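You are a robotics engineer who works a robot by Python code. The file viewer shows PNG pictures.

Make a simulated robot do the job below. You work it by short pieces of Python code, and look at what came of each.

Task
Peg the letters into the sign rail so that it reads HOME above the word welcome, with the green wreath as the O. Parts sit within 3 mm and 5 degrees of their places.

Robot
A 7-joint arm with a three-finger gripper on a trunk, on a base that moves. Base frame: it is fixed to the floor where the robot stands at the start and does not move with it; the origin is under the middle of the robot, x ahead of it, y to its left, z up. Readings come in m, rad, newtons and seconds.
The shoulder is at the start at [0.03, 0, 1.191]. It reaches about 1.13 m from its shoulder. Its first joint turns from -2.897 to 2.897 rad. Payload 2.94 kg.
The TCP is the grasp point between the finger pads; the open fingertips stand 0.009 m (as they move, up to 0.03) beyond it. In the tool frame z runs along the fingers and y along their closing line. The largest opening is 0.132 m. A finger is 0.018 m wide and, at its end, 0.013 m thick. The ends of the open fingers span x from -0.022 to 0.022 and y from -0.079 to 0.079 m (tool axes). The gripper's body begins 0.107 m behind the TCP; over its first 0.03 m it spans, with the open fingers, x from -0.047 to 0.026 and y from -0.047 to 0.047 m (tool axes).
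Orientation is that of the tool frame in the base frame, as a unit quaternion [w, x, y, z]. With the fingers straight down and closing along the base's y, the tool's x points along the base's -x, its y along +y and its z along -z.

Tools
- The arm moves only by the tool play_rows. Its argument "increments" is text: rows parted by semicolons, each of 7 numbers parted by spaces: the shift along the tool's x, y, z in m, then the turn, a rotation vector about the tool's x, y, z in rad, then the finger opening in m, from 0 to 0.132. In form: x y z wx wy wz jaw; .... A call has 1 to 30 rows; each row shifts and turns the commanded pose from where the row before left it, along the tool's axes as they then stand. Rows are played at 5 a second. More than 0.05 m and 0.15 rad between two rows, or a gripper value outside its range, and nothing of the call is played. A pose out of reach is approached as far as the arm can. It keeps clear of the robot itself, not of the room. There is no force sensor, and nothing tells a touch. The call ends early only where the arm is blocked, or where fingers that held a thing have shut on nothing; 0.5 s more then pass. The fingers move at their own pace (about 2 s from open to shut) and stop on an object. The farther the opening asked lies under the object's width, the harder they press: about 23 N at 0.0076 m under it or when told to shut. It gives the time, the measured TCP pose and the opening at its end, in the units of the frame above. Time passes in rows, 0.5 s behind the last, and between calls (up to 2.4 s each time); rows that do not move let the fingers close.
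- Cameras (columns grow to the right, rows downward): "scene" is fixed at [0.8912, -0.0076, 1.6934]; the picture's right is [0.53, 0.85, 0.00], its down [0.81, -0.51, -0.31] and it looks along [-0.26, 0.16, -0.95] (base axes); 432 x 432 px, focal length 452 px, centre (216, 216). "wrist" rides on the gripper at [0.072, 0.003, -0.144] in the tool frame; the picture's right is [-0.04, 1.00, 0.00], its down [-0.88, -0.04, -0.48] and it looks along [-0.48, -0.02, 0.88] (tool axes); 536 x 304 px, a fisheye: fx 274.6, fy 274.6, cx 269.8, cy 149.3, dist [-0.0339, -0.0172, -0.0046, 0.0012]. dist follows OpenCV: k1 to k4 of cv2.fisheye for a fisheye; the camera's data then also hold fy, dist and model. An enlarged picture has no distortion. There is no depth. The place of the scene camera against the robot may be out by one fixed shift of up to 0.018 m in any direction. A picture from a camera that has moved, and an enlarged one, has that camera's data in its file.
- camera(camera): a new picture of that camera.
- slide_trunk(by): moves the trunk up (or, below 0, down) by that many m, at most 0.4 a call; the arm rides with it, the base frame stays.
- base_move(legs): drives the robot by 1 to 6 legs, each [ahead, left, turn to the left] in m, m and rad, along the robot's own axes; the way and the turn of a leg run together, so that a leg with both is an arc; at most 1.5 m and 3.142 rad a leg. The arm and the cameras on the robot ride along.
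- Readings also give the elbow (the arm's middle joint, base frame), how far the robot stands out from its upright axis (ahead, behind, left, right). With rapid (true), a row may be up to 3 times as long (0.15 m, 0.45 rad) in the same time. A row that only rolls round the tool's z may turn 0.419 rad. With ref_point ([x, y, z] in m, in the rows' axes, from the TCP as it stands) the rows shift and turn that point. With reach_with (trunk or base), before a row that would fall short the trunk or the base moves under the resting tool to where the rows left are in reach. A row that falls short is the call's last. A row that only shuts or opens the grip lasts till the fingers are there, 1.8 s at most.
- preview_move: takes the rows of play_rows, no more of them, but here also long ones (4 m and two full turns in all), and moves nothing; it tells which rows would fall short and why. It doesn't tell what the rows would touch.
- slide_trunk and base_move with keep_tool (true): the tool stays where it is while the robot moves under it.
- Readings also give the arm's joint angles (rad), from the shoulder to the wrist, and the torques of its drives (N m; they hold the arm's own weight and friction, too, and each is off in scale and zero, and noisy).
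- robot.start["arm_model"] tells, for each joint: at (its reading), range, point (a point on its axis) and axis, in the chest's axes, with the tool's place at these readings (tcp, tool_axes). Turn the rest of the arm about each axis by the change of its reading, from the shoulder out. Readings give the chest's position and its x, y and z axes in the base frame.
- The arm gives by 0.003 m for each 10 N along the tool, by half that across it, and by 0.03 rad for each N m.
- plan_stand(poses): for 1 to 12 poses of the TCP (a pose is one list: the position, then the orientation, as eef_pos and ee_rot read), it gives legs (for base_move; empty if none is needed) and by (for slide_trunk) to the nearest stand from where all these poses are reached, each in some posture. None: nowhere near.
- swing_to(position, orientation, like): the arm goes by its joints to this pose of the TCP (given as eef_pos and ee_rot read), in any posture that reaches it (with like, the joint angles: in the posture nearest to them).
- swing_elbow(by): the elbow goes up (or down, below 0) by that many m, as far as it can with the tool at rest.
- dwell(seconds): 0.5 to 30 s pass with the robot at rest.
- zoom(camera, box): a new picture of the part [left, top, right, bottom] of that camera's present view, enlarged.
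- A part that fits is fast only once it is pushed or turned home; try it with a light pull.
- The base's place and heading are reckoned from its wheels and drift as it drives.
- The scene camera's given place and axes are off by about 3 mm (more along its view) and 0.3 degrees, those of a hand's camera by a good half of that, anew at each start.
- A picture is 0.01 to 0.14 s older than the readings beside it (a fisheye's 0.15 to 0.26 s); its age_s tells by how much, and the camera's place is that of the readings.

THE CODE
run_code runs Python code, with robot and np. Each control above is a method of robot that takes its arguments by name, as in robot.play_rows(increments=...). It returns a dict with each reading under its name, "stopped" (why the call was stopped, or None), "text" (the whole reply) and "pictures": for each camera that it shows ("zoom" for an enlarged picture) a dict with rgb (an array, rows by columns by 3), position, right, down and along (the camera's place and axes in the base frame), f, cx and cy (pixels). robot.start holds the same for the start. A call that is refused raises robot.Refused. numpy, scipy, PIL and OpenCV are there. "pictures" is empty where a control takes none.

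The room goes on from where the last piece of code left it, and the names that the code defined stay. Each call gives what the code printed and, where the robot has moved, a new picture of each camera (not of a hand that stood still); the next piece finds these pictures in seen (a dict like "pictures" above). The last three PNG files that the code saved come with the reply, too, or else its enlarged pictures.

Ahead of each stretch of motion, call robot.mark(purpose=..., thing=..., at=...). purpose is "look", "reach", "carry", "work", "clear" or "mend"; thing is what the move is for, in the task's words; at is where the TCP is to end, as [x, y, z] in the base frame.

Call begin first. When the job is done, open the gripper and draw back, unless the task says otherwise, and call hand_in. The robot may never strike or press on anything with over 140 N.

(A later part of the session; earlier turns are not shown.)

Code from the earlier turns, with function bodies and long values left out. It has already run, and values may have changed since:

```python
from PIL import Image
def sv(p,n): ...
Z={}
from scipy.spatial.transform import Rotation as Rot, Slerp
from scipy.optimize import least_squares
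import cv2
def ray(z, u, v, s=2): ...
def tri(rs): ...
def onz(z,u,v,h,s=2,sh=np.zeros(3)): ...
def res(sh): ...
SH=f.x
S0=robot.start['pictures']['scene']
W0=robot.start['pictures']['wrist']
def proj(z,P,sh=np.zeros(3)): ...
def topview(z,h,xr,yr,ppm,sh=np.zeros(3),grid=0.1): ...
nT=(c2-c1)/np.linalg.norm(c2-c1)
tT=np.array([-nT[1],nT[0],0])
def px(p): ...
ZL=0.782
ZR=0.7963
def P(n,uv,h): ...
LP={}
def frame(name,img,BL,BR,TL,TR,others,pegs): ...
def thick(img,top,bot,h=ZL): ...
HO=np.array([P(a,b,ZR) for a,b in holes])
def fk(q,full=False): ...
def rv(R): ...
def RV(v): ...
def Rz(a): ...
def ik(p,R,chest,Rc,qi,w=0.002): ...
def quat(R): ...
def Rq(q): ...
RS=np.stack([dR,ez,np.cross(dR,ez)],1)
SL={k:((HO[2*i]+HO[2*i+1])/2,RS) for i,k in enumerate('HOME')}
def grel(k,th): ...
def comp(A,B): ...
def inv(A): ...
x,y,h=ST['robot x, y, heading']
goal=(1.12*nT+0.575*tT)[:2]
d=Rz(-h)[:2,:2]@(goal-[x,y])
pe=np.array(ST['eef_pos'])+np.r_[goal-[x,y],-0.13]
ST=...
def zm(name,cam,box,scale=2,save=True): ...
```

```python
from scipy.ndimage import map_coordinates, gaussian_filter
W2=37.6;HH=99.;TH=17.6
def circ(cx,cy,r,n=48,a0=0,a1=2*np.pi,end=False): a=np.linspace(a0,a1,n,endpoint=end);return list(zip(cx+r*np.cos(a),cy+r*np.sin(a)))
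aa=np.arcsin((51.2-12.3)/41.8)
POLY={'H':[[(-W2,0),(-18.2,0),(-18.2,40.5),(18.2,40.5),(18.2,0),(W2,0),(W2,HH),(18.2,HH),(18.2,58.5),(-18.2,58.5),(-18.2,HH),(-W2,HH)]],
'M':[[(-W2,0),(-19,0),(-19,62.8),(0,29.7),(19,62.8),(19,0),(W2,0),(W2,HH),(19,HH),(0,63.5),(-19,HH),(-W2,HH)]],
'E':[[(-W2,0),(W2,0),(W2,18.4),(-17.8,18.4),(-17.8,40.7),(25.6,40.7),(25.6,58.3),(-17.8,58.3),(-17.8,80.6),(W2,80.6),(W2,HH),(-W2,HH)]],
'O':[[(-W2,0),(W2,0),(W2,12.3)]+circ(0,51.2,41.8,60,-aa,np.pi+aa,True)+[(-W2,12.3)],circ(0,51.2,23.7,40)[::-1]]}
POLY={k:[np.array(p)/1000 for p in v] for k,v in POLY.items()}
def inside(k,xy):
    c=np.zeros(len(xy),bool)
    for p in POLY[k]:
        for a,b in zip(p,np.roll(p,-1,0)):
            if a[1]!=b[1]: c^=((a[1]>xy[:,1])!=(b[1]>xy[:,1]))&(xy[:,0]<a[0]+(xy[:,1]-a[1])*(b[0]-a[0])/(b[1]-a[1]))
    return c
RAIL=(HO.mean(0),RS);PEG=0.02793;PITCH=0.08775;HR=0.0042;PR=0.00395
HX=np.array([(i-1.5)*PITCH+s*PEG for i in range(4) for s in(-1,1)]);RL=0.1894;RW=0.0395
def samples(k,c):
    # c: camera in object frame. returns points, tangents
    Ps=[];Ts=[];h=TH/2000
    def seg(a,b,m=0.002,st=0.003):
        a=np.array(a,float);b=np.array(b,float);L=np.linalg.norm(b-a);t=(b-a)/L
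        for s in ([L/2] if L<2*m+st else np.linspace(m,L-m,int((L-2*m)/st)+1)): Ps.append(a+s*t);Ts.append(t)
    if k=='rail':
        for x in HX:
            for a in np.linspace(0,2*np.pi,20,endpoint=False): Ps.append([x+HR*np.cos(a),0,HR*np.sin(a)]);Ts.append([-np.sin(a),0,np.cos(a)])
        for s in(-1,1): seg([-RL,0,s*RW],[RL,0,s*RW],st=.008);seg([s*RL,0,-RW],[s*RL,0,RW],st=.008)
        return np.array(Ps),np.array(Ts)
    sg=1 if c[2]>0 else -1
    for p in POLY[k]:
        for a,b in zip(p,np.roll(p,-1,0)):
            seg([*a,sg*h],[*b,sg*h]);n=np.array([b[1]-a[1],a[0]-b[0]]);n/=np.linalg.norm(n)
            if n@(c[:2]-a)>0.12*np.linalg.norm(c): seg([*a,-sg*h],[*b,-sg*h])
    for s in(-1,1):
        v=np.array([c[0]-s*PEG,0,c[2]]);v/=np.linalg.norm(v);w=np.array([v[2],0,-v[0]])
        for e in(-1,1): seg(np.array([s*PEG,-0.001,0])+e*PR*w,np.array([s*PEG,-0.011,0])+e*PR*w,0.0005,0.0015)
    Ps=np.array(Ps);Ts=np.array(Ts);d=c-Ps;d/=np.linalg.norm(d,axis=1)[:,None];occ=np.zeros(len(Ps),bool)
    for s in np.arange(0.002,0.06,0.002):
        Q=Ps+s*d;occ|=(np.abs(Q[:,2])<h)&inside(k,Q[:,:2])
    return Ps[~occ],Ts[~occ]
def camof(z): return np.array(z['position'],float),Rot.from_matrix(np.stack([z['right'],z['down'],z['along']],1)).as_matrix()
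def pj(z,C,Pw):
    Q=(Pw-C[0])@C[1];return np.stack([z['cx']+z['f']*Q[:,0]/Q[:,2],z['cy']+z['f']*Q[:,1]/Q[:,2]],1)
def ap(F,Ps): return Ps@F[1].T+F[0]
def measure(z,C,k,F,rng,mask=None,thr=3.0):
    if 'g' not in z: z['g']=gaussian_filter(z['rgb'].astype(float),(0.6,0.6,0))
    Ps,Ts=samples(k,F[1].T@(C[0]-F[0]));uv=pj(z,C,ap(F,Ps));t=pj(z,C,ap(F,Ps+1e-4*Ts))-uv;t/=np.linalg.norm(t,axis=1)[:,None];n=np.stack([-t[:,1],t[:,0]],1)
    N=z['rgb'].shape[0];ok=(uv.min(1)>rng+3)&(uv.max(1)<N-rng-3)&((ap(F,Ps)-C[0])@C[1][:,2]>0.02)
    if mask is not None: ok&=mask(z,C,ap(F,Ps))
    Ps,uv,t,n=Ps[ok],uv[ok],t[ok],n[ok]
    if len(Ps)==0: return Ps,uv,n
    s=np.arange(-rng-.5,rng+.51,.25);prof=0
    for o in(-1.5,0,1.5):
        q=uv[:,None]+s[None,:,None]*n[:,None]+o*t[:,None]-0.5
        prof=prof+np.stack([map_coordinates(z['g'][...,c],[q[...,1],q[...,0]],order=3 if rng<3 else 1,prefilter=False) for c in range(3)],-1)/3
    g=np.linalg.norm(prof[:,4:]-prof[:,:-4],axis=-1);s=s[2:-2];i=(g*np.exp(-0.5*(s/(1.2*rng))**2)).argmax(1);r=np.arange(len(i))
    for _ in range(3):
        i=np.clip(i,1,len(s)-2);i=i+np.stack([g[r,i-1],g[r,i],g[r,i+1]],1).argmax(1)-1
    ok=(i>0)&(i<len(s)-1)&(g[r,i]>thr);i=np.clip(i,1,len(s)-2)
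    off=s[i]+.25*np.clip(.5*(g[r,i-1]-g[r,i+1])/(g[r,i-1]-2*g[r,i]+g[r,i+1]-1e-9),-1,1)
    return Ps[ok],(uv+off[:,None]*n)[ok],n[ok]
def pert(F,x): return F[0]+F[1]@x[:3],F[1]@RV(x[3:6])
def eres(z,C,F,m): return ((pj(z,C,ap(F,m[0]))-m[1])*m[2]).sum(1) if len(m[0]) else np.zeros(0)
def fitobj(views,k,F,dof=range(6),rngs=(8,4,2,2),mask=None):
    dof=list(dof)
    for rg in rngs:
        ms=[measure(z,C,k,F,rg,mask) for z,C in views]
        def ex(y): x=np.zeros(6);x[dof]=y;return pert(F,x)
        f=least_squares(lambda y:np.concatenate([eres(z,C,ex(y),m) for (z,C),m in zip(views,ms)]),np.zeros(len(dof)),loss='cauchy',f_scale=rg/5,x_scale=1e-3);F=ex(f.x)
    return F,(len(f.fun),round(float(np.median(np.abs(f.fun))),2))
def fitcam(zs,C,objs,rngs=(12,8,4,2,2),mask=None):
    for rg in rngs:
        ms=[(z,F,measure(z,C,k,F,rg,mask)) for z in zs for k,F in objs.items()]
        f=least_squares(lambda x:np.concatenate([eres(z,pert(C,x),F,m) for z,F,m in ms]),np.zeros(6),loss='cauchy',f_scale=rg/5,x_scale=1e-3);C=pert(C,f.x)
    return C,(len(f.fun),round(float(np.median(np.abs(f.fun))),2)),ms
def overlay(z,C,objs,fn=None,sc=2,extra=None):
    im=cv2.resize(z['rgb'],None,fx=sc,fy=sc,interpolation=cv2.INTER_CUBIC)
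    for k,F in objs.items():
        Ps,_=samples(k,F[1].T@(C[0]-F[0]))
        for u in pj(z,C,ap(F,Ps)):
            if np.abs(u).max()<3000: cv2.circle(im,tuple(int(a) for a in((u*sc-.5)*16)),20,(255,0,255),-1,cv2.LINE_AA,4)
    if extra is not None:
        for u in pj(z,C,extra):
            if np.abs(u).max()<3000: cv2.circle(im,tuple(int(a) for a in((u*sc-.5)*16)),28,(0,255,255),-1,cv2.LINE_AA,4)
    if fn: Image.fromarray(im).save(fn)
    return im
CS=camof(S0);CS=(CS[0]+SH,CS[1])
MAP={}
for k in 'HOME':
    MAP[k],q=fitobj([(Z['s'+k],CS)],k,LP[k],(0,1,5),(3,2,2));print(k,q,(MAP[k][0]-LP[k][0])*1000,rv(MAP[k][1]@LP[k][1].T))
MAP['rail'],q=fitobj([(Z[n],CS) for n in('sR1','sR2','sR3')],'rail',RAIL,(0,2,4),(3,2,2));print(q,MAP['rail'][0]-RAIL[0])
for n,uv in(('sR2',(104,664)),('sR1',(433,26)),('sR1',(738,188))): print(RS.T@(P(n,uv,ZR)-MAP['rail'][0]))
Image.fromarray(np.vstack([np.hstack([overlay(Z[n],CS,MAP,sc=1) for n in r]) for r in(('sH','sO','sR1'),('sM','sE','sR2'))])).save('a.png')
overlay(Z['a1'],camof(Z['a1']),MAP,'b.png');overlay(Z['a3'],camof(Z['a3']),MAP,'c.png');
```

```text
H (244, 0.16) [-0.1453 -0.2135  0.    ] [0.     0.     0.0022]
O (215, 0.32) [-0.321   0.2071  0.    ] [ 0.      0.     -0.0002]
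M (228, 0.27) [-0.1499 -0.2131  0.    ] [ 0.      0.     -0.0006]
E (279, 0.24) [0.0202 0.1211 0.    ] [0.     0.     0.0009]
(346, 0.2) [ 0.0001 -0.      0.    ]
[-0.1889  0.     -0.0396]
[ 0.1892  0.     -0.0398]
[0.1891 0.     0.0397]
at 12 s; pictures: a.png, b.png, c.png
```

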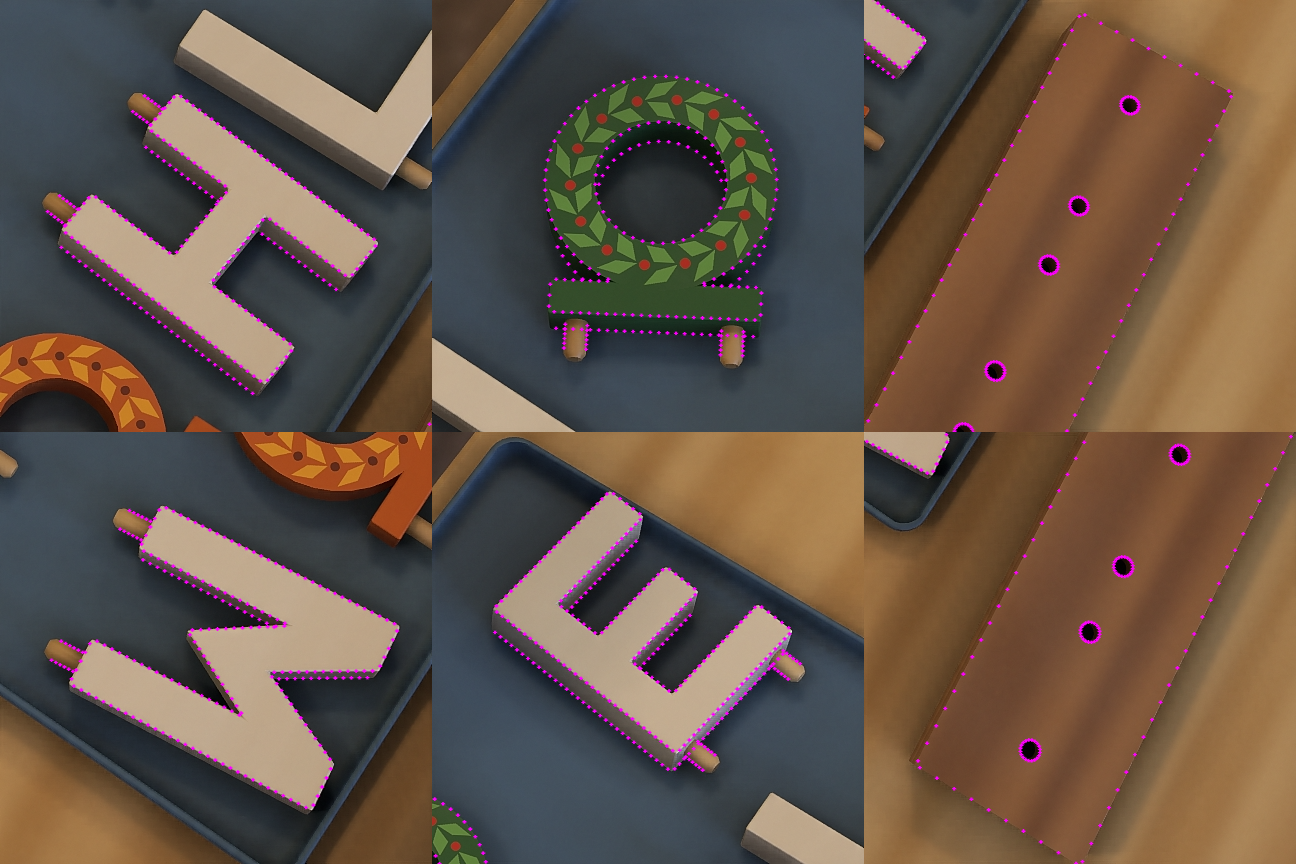

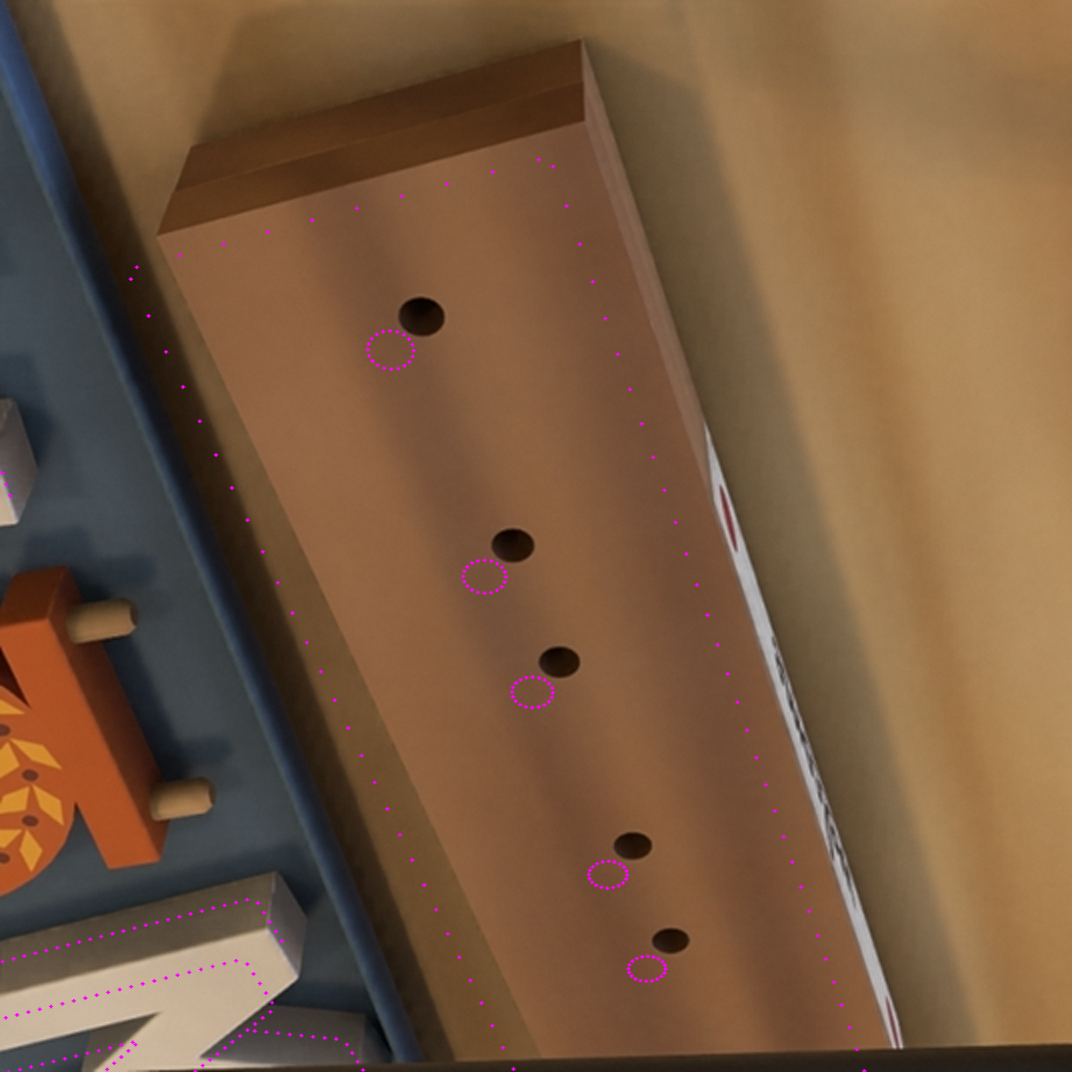

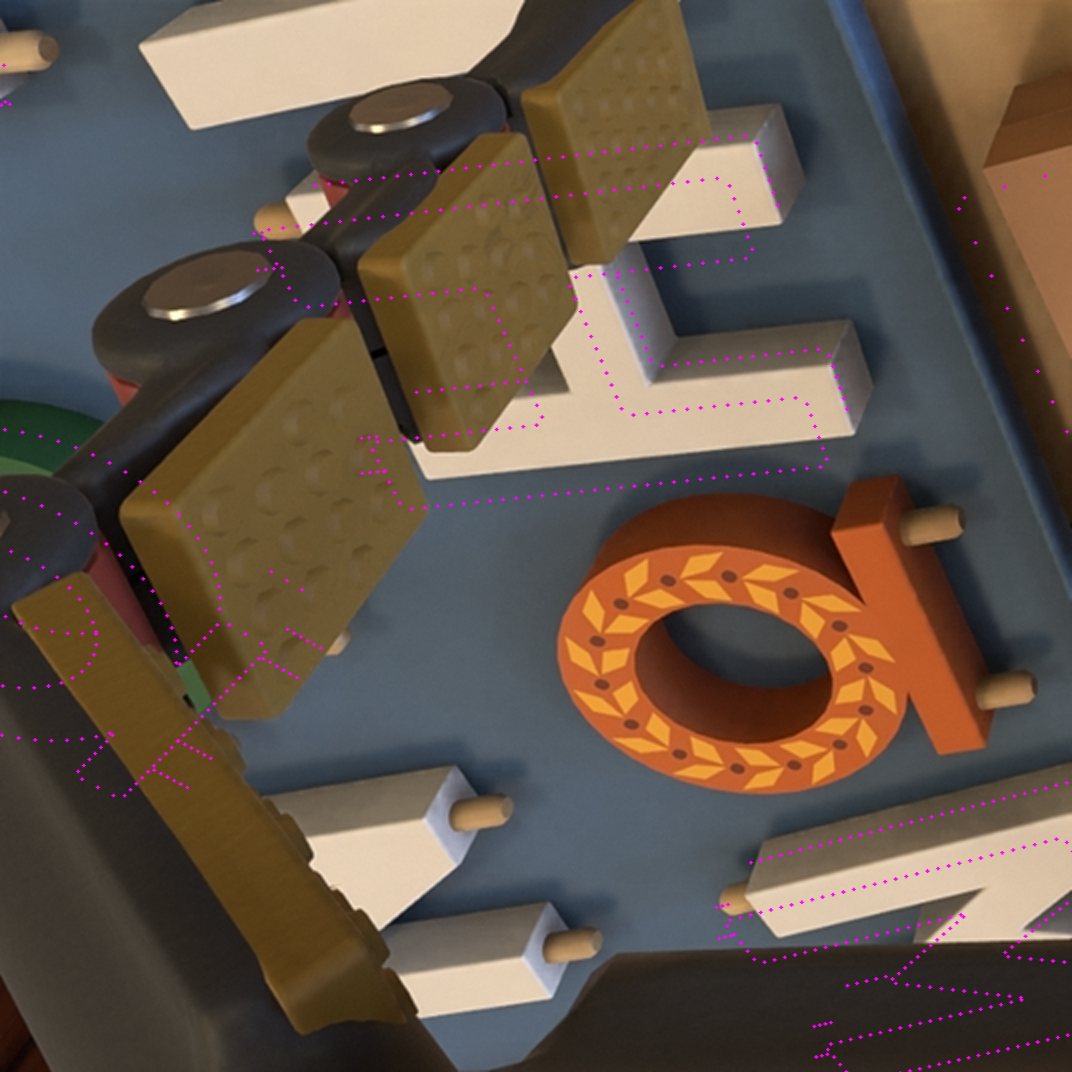

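```python
Cr=camof(Z['a1']);d=HO[-1]-onz(Z['a1'],421.5,316.5,ZR)
C,q,ms=fitcam([Z[n] for n in('a1','a3','a4')],(Cr[0]+d,Cr[1]),MAP,(5,3,2,2))
X=comp(Cr,inv(C));print(q,C[0]-Cr[0],rv(X[1]))
for k in MAP: print(k,(comp(X,MAP[k])[0]-MAP[k][0])*1000)
for ns in(('w1','w2','w3'),('g1','f2')):
    Cr_=camof(Z[ns[0]]);C_,q,_=fitcam([Z[n] for n in ns],Cr_,MAP,(8,5,3,2,2));X_=comp(Cr_,inv(C_));print(ns,q,rv(X_[1]),[(comp(X_,MAP[k])[0]-MAP[k][0])*1000 for k in('E','M','rail')])
Image.fromarray(np.hstack([overlay(Z[n],C,MAP,sc=1) for n in('a1','a3','a4')])).save('a.png')
CUR={k:comp(X,MAP[k]) for k in MAP}
def flat(F): a=np.arctan2(F[1][1,0],F[1][0,0]);return F[0],Rz(a)
def tool(st=None): st=st or ST;return np.array(st['eef_pos']),Rq(st['ee_rot'])
print(comp(inv(tool()),Cr),comp(inv(tool(robot.start)),camof(W0)))
def rows(A,poses,jaws):
    out=[]
    for B,j in zip(poses,jaws):
        d=comp(inv(A),B);out.append(' '.join('%.5f'%v for v in[*d[0],*rv(d[1]),j]));A=B
    return '; '.join(out)
G=comp(flat(CUR['H']),grel('H',.2));Pl=comp(comp(X,SL['H']),grel('H',.2))
def up(F,h): return F[0]+[0,0,h],F[1]
Mid=((G[0]+Pl[0])/2+[0,0,.15],Rz(np.pi/2)@G[1]@RV([0,.7,0]))
print(robot.preview_move(increments=rows(tool(),[up(G,.05),G,up(G,.08),Mid,up(Pl,.05),Pl],[.085]*6))['text'])
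```

```text
(862, 0.42) [-0.0058 -0.0057  0.0016] [ 0.004   0.0019 -0.0031]
H [ 4.3917  7.4476 -2.3139]
O [ 4.03    7.586  -2.6964]
M [ 3.7729  7.1288 -3.3111]
E [ 4.6386  7.6979 -1.8402]
rail [ 4.217   6.5726 -3.0799]
('w1', 'w2', 'w3') (1364, 0.21) [-0.0012  0.0003 -0.0022] [array([ 0.7977,  0.7581, -0.1384]), array([0.1813, 0.3499, 0.1396]), array([ 0.4739,  0.0482, -0.0643])]
('g1', 'f2') (1144, 0.21) [ 0.0017 -0.0003 -0.0089] [array([ 0.9824,  3.3936, -2.3377]), array([-1.4961,  1.7639, -2.7433]), array([-0.3647,  0.3979, -2.4749])]
(array([ 0.071 ,  0.0039, -0.1441]), array([[-0.0431, -0.8789, -0.475 ],
       [ 0.9991, -0.0377, -0.0208],
       [ 0.0004, -0.4755,  0.8797]])) (array([ 0.0725,  0.0047, -0.1439]), array([[-0.0436, -0.8776, -0.4774],
       [ 0.9991, -0.0381, -0.0211],
       [ 0.0003, -0.4778,  0.8784]]))
would fall short: row 4, 5, 6 (row 4: joint 6 at its end (1 is at the shoulder); short by 0.007 m and 0.052 rad; another posture of the arm reaches the last pose; with reach_with the robot looks for a place from which the rows are in reach)
at 12 s; pictures: scene, wrist, a.png
```

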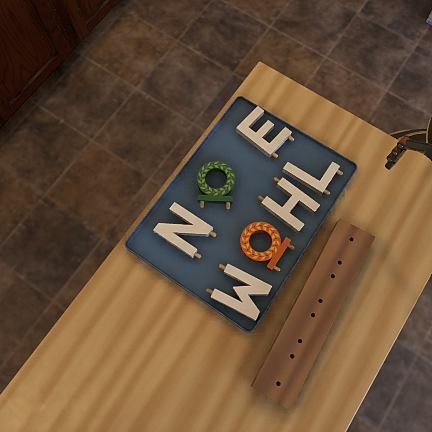

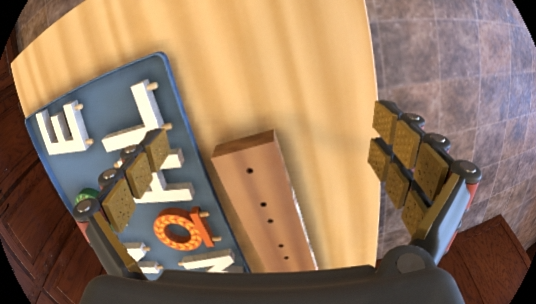

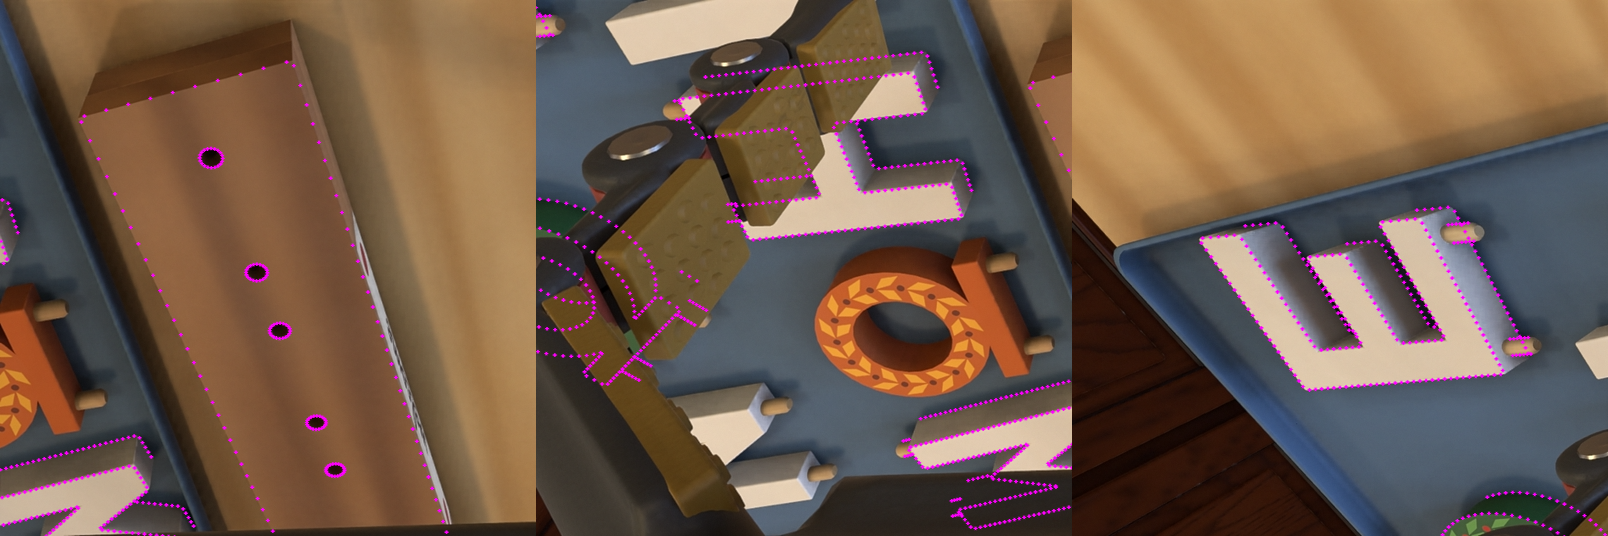

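```python
def chest(): return np.array(ST['chest position']),Rot.from_matrix(np.array(ST['chest axes']).T).as_matrix()
def bez(cp,s):
    cp=[np.array(c,float) for c in cp]
    while len(cp)>1: cp=[a*(1-s)+b*s for a,b in zip(cp,cp[1:])]
    return cp[0]
def sm(s,a,b): u=np.clip((s-a)/(b-a),0,1);return u*u*(3-2*u)
def path(A,B,ctrl=(),qa=None,qb=None,ra=0,rb=1,vmax=.046,wmax=.143):
    S=np.linspace(0,1,200);ps=[bez([A[0],*ctrl,B[0]],s) for s in S];Rc=chest()[1]
    if qb is None: Rf=lambda u:A[1]@RV(u*rv(A[1].T@B[1]))
    else:
        ea=rv((Rc@fk(qa)[1]).T@A[1]);eb=rv((Rc@fk(qb)[1]).T@B[1]);Rf=lambda u:Rc@fk(qa+(qb-qa)*u)[1]@RV(ea*(1-u)+eb*u)
    Rs=[Rf(sm(s,ra,rb)) for s in S]
    c=np.r_[0,np.cumsum([max(np.linalg.norm(ps[i+1]-ps[i])/vmax,np.linalg.norm(rv(Rs[i].T@Rs[i+1]))/wmax,1e-9) for i in range(199)])]
    n=1
    while True:
        i=np.arange(n);w=np.minimum(1,np.minimum((i+1)/2.5,(n-i)/3.))
        if w.sum()>=c[-1]: break
        n+=1
    ss=np.interp(np.cumsum(w)/w.sum()*c[-1],c,S)
    return [(bez([A[0],*ctrl,B[0]],s),Rf(sm(s,ra,rb))) for s in ss]
def prev(A,poses,step=1):
    ps=poses[step-1::step]+([poses[-1]] if len(poses)%step else [])
    return robot.preview_move(increments=rows(A,ps,[.08]*len(ps)))['text']
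LOG=[]
def play(A,poses,jaws):
    global ST
    if np.isscalar(jaws): jaws=[jaws]*len(poses)
    for i in range(0,len(poses),30):
        ST=robot.play_rows(increments=rows(A if i==0 else poses[i-1],poses[i:i+30],jaws[i:i+30]));LOG.append({k:v for k,v in ST.items() if k!='pictures'})
        if ST['stopped'] or 'short' in ST['text']: break
    print(ST['text'])
THS={'H':.15,'M':.15}
def grel(k,dz=0.018):
    if k in 'HM':
        th=THS[k];x=np.array([0,np.cos(th),-np.sin(th)]);y=np.array([1.,0,0]);c=[0,.06 if k=='H' else .066,0]
    elif k=='O': x=np.array([-1.,0,0]);y=np.array([0,1.,0]);c=[0,.0512+.0318,0]
    else: x=np.array([1.,0,0]);y=np.array([0,-1.,0]);c=[.008,.0898,0]
    z=np.cross(x,y);return np.array(c)-z*dz,np.stack([x,y,z],1)
QP={'H':[.4,.4,.6,1.4,-.3,.65,1.5],'M':[.3,.9,.3,.9,-.3,.9,1.3],'O':[.7,.8,.3,1,0,1,-2.8],'E':[.8,.4,.5,1.4,0,.8,-.7]}
QS={'H':[-.1,1.2,.3,.6,-1.3,1.5,-1],'M':[-.1,.7,.7,1.2,-1.3,1.5,-.6],'O':[-.1,1,.5,.9,-1.5,1.6,-2.3],'E':[-.1,.6,.7,1.4,-1.5,1.6,1.1]}
A=tool()
for k in 'HMOE':
    G=comp(flat(CUR[k]),grel(k));Pl=comp(comp(X,SL[k]),grel(k))
    qa,e1=ik(*G,*chest(),np.array(QP[k],float));qb,e2=ik(*up(Pl,.025),*chest(),np.array(QS[k],float));print(k,qa,e1,qb,e2)
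    p1=path(A,up(G,.04),[G[0]+[0,0,.12]],np.array(ST['joint angles']),qa,rb=.95);p2=path(G,up(Pl,.025),[G[0]+[0,0,.2],Pl[0]+[0,0,.13]],qa,qb,.06,.95)
    print(len(p1),len(p2),prev(A,p1[3::4]+[G]+p2[1::2]+[Pl]))
```

```text
H [ 0.3189  0.4725  0.5837  1.3593 -0.2209  0.679   1.3372] 9.113922873871679e-06 [-0.2956  1.2965  0.2491  0.5365 -1.4165  1.5386 -1.0631] 1.017743610441759e-05
14 28 every row is in reach
M [ 0.1747  1.0071  0.2459  0.8114 -0.1575  1.0142  1.1781] 1.2775897176199537e-05 [-0.3083  0.6972  0.6639  1.1597 -1.4341  1.4837 -0.6268] 2.2948741908526983e-06
13 26 every row is in reach
O [ 0.5837  0.8972  0.2985  0.9458 -0.0001  1.0002 -2.8857] 4.16381270831263e-06 [-0.3055  0.9885  0.4799  0.8954 -1.53    1.6106 -2.3524] 1.69920415020159e-06
20 18 every row is in reach
E [ 0.7317  0.6037  0.4824  1.2497 -0.0002  0.8059 -0.777 ] 7.195179587800417e-06 [-0.3246  0.5697  0.7253  1.4373 -1.5009  1.6008  1.1579] 2.8191167487709868e-06
11 20 every row is in reach
at 12 s; pictures: scene, wrist
```

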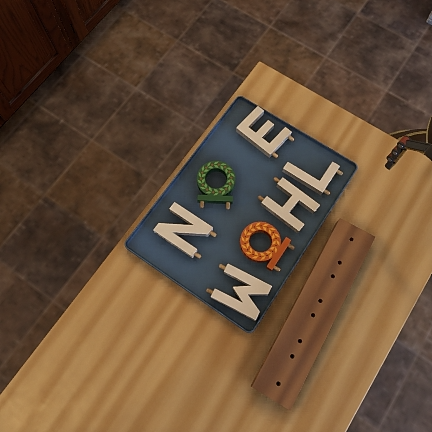

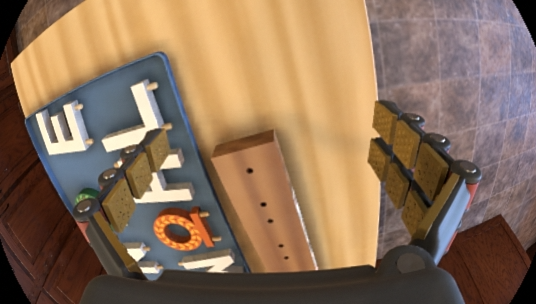

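```python
k='H';A=tool();G=comp(flat(CUR[k]),grel(k));B=(G[0]-G[1][:,2]*.04,G[1])
qa,_=ik(*B,*chest(),np.array(QP[k],float))
p1=path(A,B,[G[0]+[0,0,.12]],np.array(ST['joint angles']),qa,rb=.95)
robot.mark(purpose='reach',thing='letter H',at=G[0].tolist())
play(A,p1,.085);CMD=B;print(B[0],quat(B[1]))
zm('h1','wrist',[160,20,380,240]);zm('h2','wrist',[60,60,260,260],save=False);zm('h3','wrist',[280,40,480,240],save=False);zm('hs','scene',[250,150,340,240])
```

```text
time: 15.5
eef_pos: [0.7316, 0.3168, 0.8303]
ee_rot: [0.01, 0.985, 0.158, -0.075]
opening: 0.0848
joint angles: [0.312, 0.443, 0.464, 1.47, -0.211, 0.716, 1.328]
joint torques: [-0.18, -38.58, -31.37, -8.73, -0.37, 0.03, -0.1]
elbow: [0.7973, 0.6498, 1.3683]
joints allow a turn about the tool's z of: [1.571, -4.363]
trunk travel left (down, up): [-0.124, 0.416]
robot x, y, heading: [0.8115, 0.9783, -1.338]
stands out: [0.687, 0.28, 0.291, 0.271]
chest position: [0.8131, 0.9713, 1.0601]
chest axes: [[0.229, -0.9734, -0.005], [0.9734, 0.229, 0.0005], [0.0006, -0.005, 1.0]]
[0.7322 0.3177 0.828 ] [np.float64(0.01173744792011607), np.float64(0.9848783172187622), np.float64(0.15620575930598804), np.float64(-0.07400468463753779)]
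at 16 s; pictures: scene, wrist, h1.png, hs.png
```

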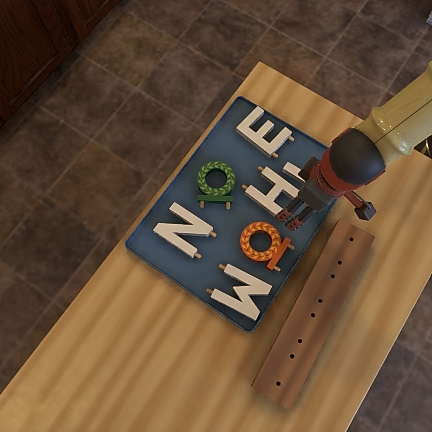

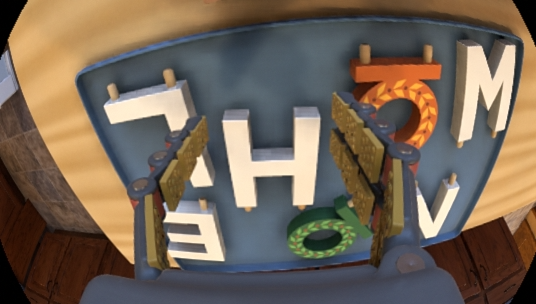

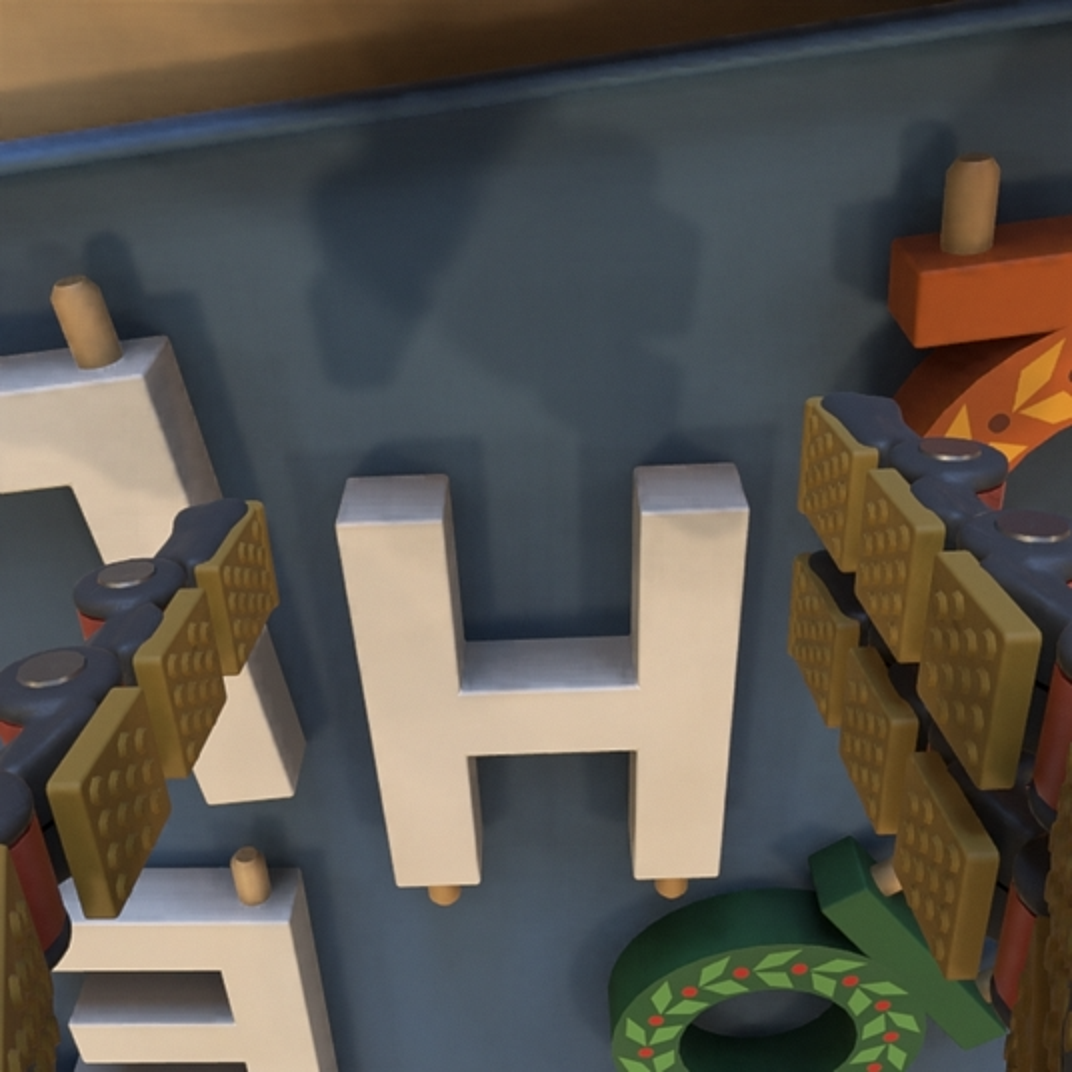

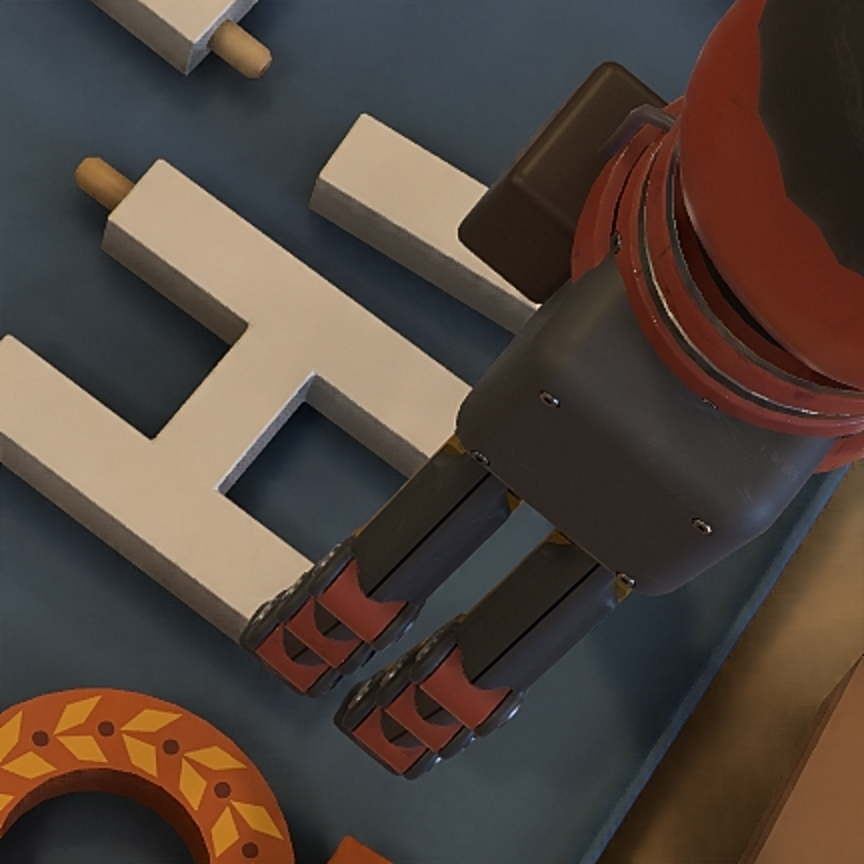

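```python
ms_=[comp(inv(tool(Z['h1']['st'])),camof(Z['h1'])),comp(inv(tool(Z['a1']['st'])),camof(Z['a1'])),comp(inv(tool(robot.start)),camof(W0))]
for m in ms_: print(m[0],rv(m[1]))
MT=(np.array([.0718,.0034,-.1442]),Rot.from_matrix([m[1] for m in ms_]).mean().as_matrix())
def trayt(z,uv,s=2,M=None):
    M=M or MT;d=M[1]@np.array([(uv[0]/s-z['cx'])/z['f'],(uv[1]/s-z['cy'])/z['f'],1]);return M[0],d
def ony(z,uv,y,s=2): o,d=trayt(z,uv,s);return o+d*(y-o[1])/d[1]
def onx(z,uv,x,s=2): o,d=trayt(z,uv,s);return o+d*(x-o[0])/d[0]
for uv in((261,502),(279,600),(214,568),(238,673),(135,688),(171,812),(78,792),(115,917)): print('single',ony(Z['h1'],uv,-.0424)*1000)
for uv in((807,399),(798,493),(857,452),(842,571),(794,556),(789,648),(838,624),(829,727),(936,553),(1005,632),(977,785),(895,866),(947,979)): print('double',ony(Z['h1'],uv,.0424)*1000)
Cr=camof(Z['h1']);C,q,ms=fitcam([Z[n] for n in('h1','h2','h3')],comp(inv(X),Cr),{k:MAP[k] for k in 'HOME'})
X1=comp(Cr,inv(C));print(q,rv(X1[1]),(comp(X1,MAP['H'])[0]-MAP['H'][0])*1000)
Lt=comp(MT,comp(inv(C),MAP['H']));T=inv(Lt);print('tool in letter',T[0]*1000,rv(grel('H')[1].T@T[1]))
F,q=fitobj([(Z['h1'],MT)],'H',Lt);T=inv(F);print(q,'tool in letter',T[0]*1000,rv(grel('H')[1].T@T[1]))
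overlay(Z['h1'],C,MAP,'a.png');
```

```text
[ 0.0729  0.0022 -0.1434] [-0.3821 -0.3969  1.5776]
[ 0.071   0.0039 -0.1441] [-0.3819 -0.3994  1.5775]
[ 0.0725  0.0047 -0.1439] [-0.384  -0.4015  1.5776]
single [  7.7707 -42.4     23.7961]
single [ -9.9084 -42.4     24.7363]
single [  9.5434 -42.4     -4.8326]
single [ -7.6731 -42.4     -3.2798]
single [ 10.7789 -42.4    -38.4427]
single [ -6.9671 -42.4    -36.9067]
single [ 10.0423 -42.4    -56.3991]
single [ -5.6291 -42.4    -56.1683]
double [20.5034 42.4    24.3018]
double [ 4.8399 42.4    25.8151]
double [22.3281 42.4    -5.2812]
double [ 4.8339 42.4    -3.5341]
double [-5.9353 42.4    25.4681]
double [-22.4073  42.4     24.3112]
double [-3.0428 42.4    -4.0269]
double [-19.7655  42.4     -4.4111]
double [ 22.6454  42.4    -37.5464]
double [ 23.5795  42.4    -56.5445]
double [  7.0766  42.4    -56.2494]
double [-17.6954  42.4    -38.071 ]
double [-16.8829  42.4    -57.09  ]
(946, 0.4) [ 0.0068  0.0067 -0.011 ] [3.4289 6.6038 0.0876]
tool in letter [-1.9251 69.9498 56.4189] [-0.0072  0.0047 -0.0108]
(62, 0.2) tool in letter [-0.092  72.0391 59.1215] [ 0.0319  0.0658 -0.0173]
at 16 s; pictures: a.png
```

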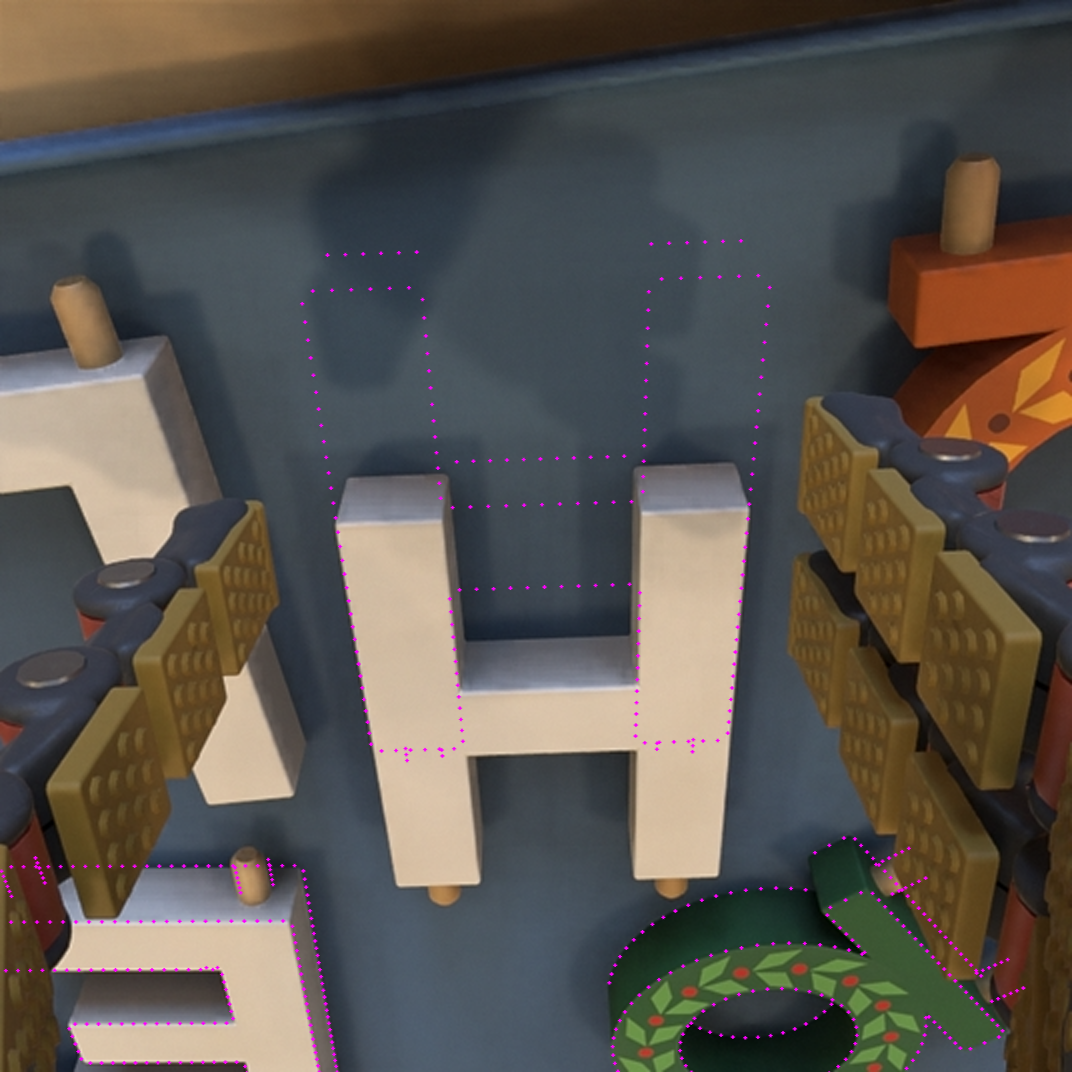

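```python
def sbox(p,w=80):
    u=proj(S0,p,SH)[0];u=np.clip(u,w/2,432-w/2);return [round(u[0]-w/2),round(u[1]-w/2),round(u[0]-w/2)+w,round(u[1]-w/2)+w]
Hn=pert(MAP['H'],np.array([0,-.041,0,0,0,0]))
z=zm('sH2','scene',sbox(ap(Hn,np.array([0,.04,0])),90))
Hn,q=fitobj([(z,CS)],'H',Hn,(0,1,5),(10,5,2,2));print(q,comp(inv(MAP['H']),Hn)[0],rv(comp(inv(MAP['H']),Hn)[1]))
MAP['H']=Hn
for k in 'OME':
    z=zm('t','scene',sbox(ap(MAP[k],np.array([0,.04,0]))),save=False);F,q=fitobj([(z,CS)],k,MAP[k],(0,1,5),(5,2,2));print(k,q,(F[0]-MAP[k][0])*1000)
C,q,ms=fitcam([Z[n] for n in('h1','h2','h3')],C,{k:MAP[k] for k in 'HOME'},(5,3,2,2))
X1=comp(Cr,inv(C));print(q,rv(X1[1]),(comp(X1,MAP['H'])[0]-MAP['H'][0])*1000)
Lt=comp(MT,comp(inv(C),MAP['H']));T=inv(Lt);print('tool in letter',T[0]*1000,rv(grel('H')[1].T@T[1]))
F,q=fitobj([(Z['h1'],MT)],'H',Lt);T=inv(F);print(q,'tool in letter',T[0]*1000,rv(grel('H')[1].T@T[1]))
overlay(Z['h1'],C,MAP,'a.png');overlay(Z['sH2'],CS,MAP,'b.png');
for uv in((360,91),(785,348),(392,832),(260,730)): print(ap(inv(Hn),P('sH',uv,ZL))*1000)
```

```text
(215, 0.09) [ 0.0018 -0.0425  0.    ] [ 0.      0.     -0.0003]
O (213, 0.32) [ 0.0169 -0.0307  0.    ]
M (227, 0.26) [0.0367 0.0325 0.    ]
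E (278, 0.24) [-0.0086  0.0015  0.    ]
(1195, 0.26) [ 0.0008  0.0026 -0.0009] [2.8404 7.8227 0.3576]
tool in letter [ -1.3174 112.729   56.109 ] [ 0.0011  0.0027 -0.0022]
(188, 0.2) tool in letter [ -1.2935 112.4562  55.803 ] [ 0.0011  0.0025 -0.0019]
[-56.803   30.8074   9.    ]
[-66.2901 129.028    9.    ]
[ 62.8574 128.7966   9.    ]
[62.8069 96.8997  9.    ]
at 16 s; pictures: sH2.png, a.png, b.png
```

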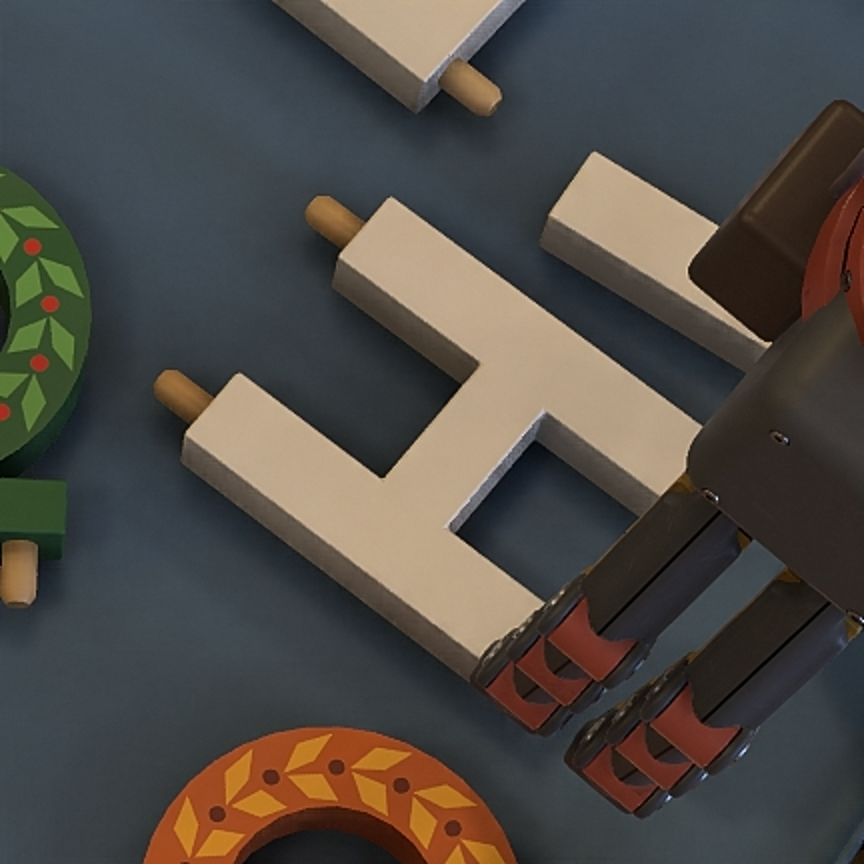

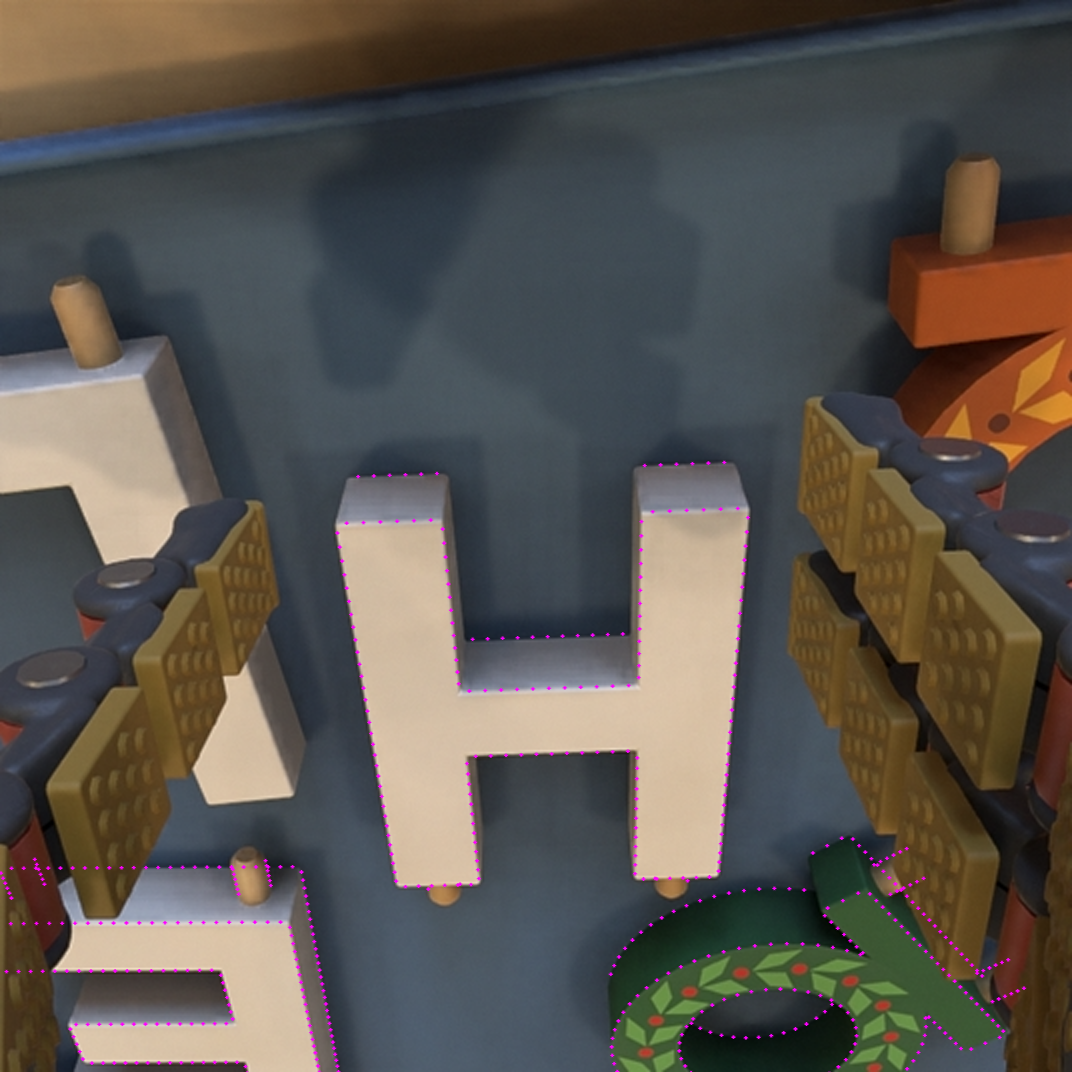

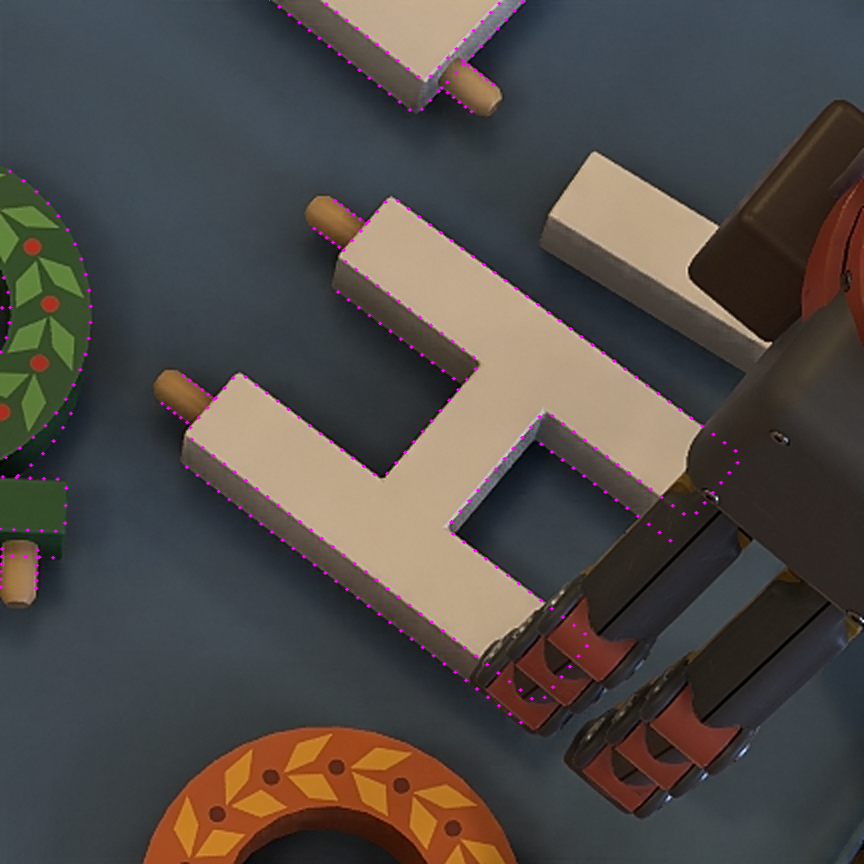

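```python
for uv in((627,153),(604,303),(594,368),(573,497)): print(ony(Z['w3'],uv,.066)*1000)
for uv in((836,167),(860,262)): print(ony(Z['wL'],uv,-.066)*1000)
# joint caps of the near double finger: all in one plane x=const
xs=0.0235
print('open',[onx(Z['w2'],uv,xs)*1000 for uv in((139,657),(252,733),(428,848))],onx(Z['w1'],(825,760),xs)*1000)
print('85',[onx(Z['h1'],uv,xs)*1000 for uv in((951,449),(1033,524))])
Image.fromarray(cv2.resize(Z['h3']['rgb'],None,fx=2,fy=2,interpolation=cv2.INTER_CUBIC)).save('a.png')
Ts=tool(robot.start)
for uv in((236,496),(556,485),(596,561),(632,630),(618,724),(650,712)):
    o,d=ray(Z['sG'],*uv);o=ap(inv(Ts),o+SH);d=Ts[1].T@d;print((o+d*(-xs-o[0])/d[0])*1000)
```

```text
[20.2826 66.      8.2594]
[ 2.7258 66.      8.0841]
[-5.4678 66.      8.0118]
[-23.1138  66.       8.2001]
[  7.0819 -66.       7.4106]
[-10.5302 -66.       7.2903]
open [array([ 23.5   ,  75.5799, -25.1896]), array([ 23.5   ,  75.9273, -50.3535]), array([ 23.5   ,  76.7074, -75.1906])] [  23.5      32.7355 -112.191 ]
85 [array([23.5   , 52.9832, -8.8885]), array([ 23.5   ,  53.8029, -33.0919])]
[ -23.5      34.9954 -110.7119]
[-23.5     80.4288 -72.5581]
[-23.5     79.6481 -46.1273]
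[-23.5     78.8323 -20.2795]
[-23.5     67.1239   6.979 ]
[-23.5     73.6374   8.6813]
at 16 s; pictures: a.png
```

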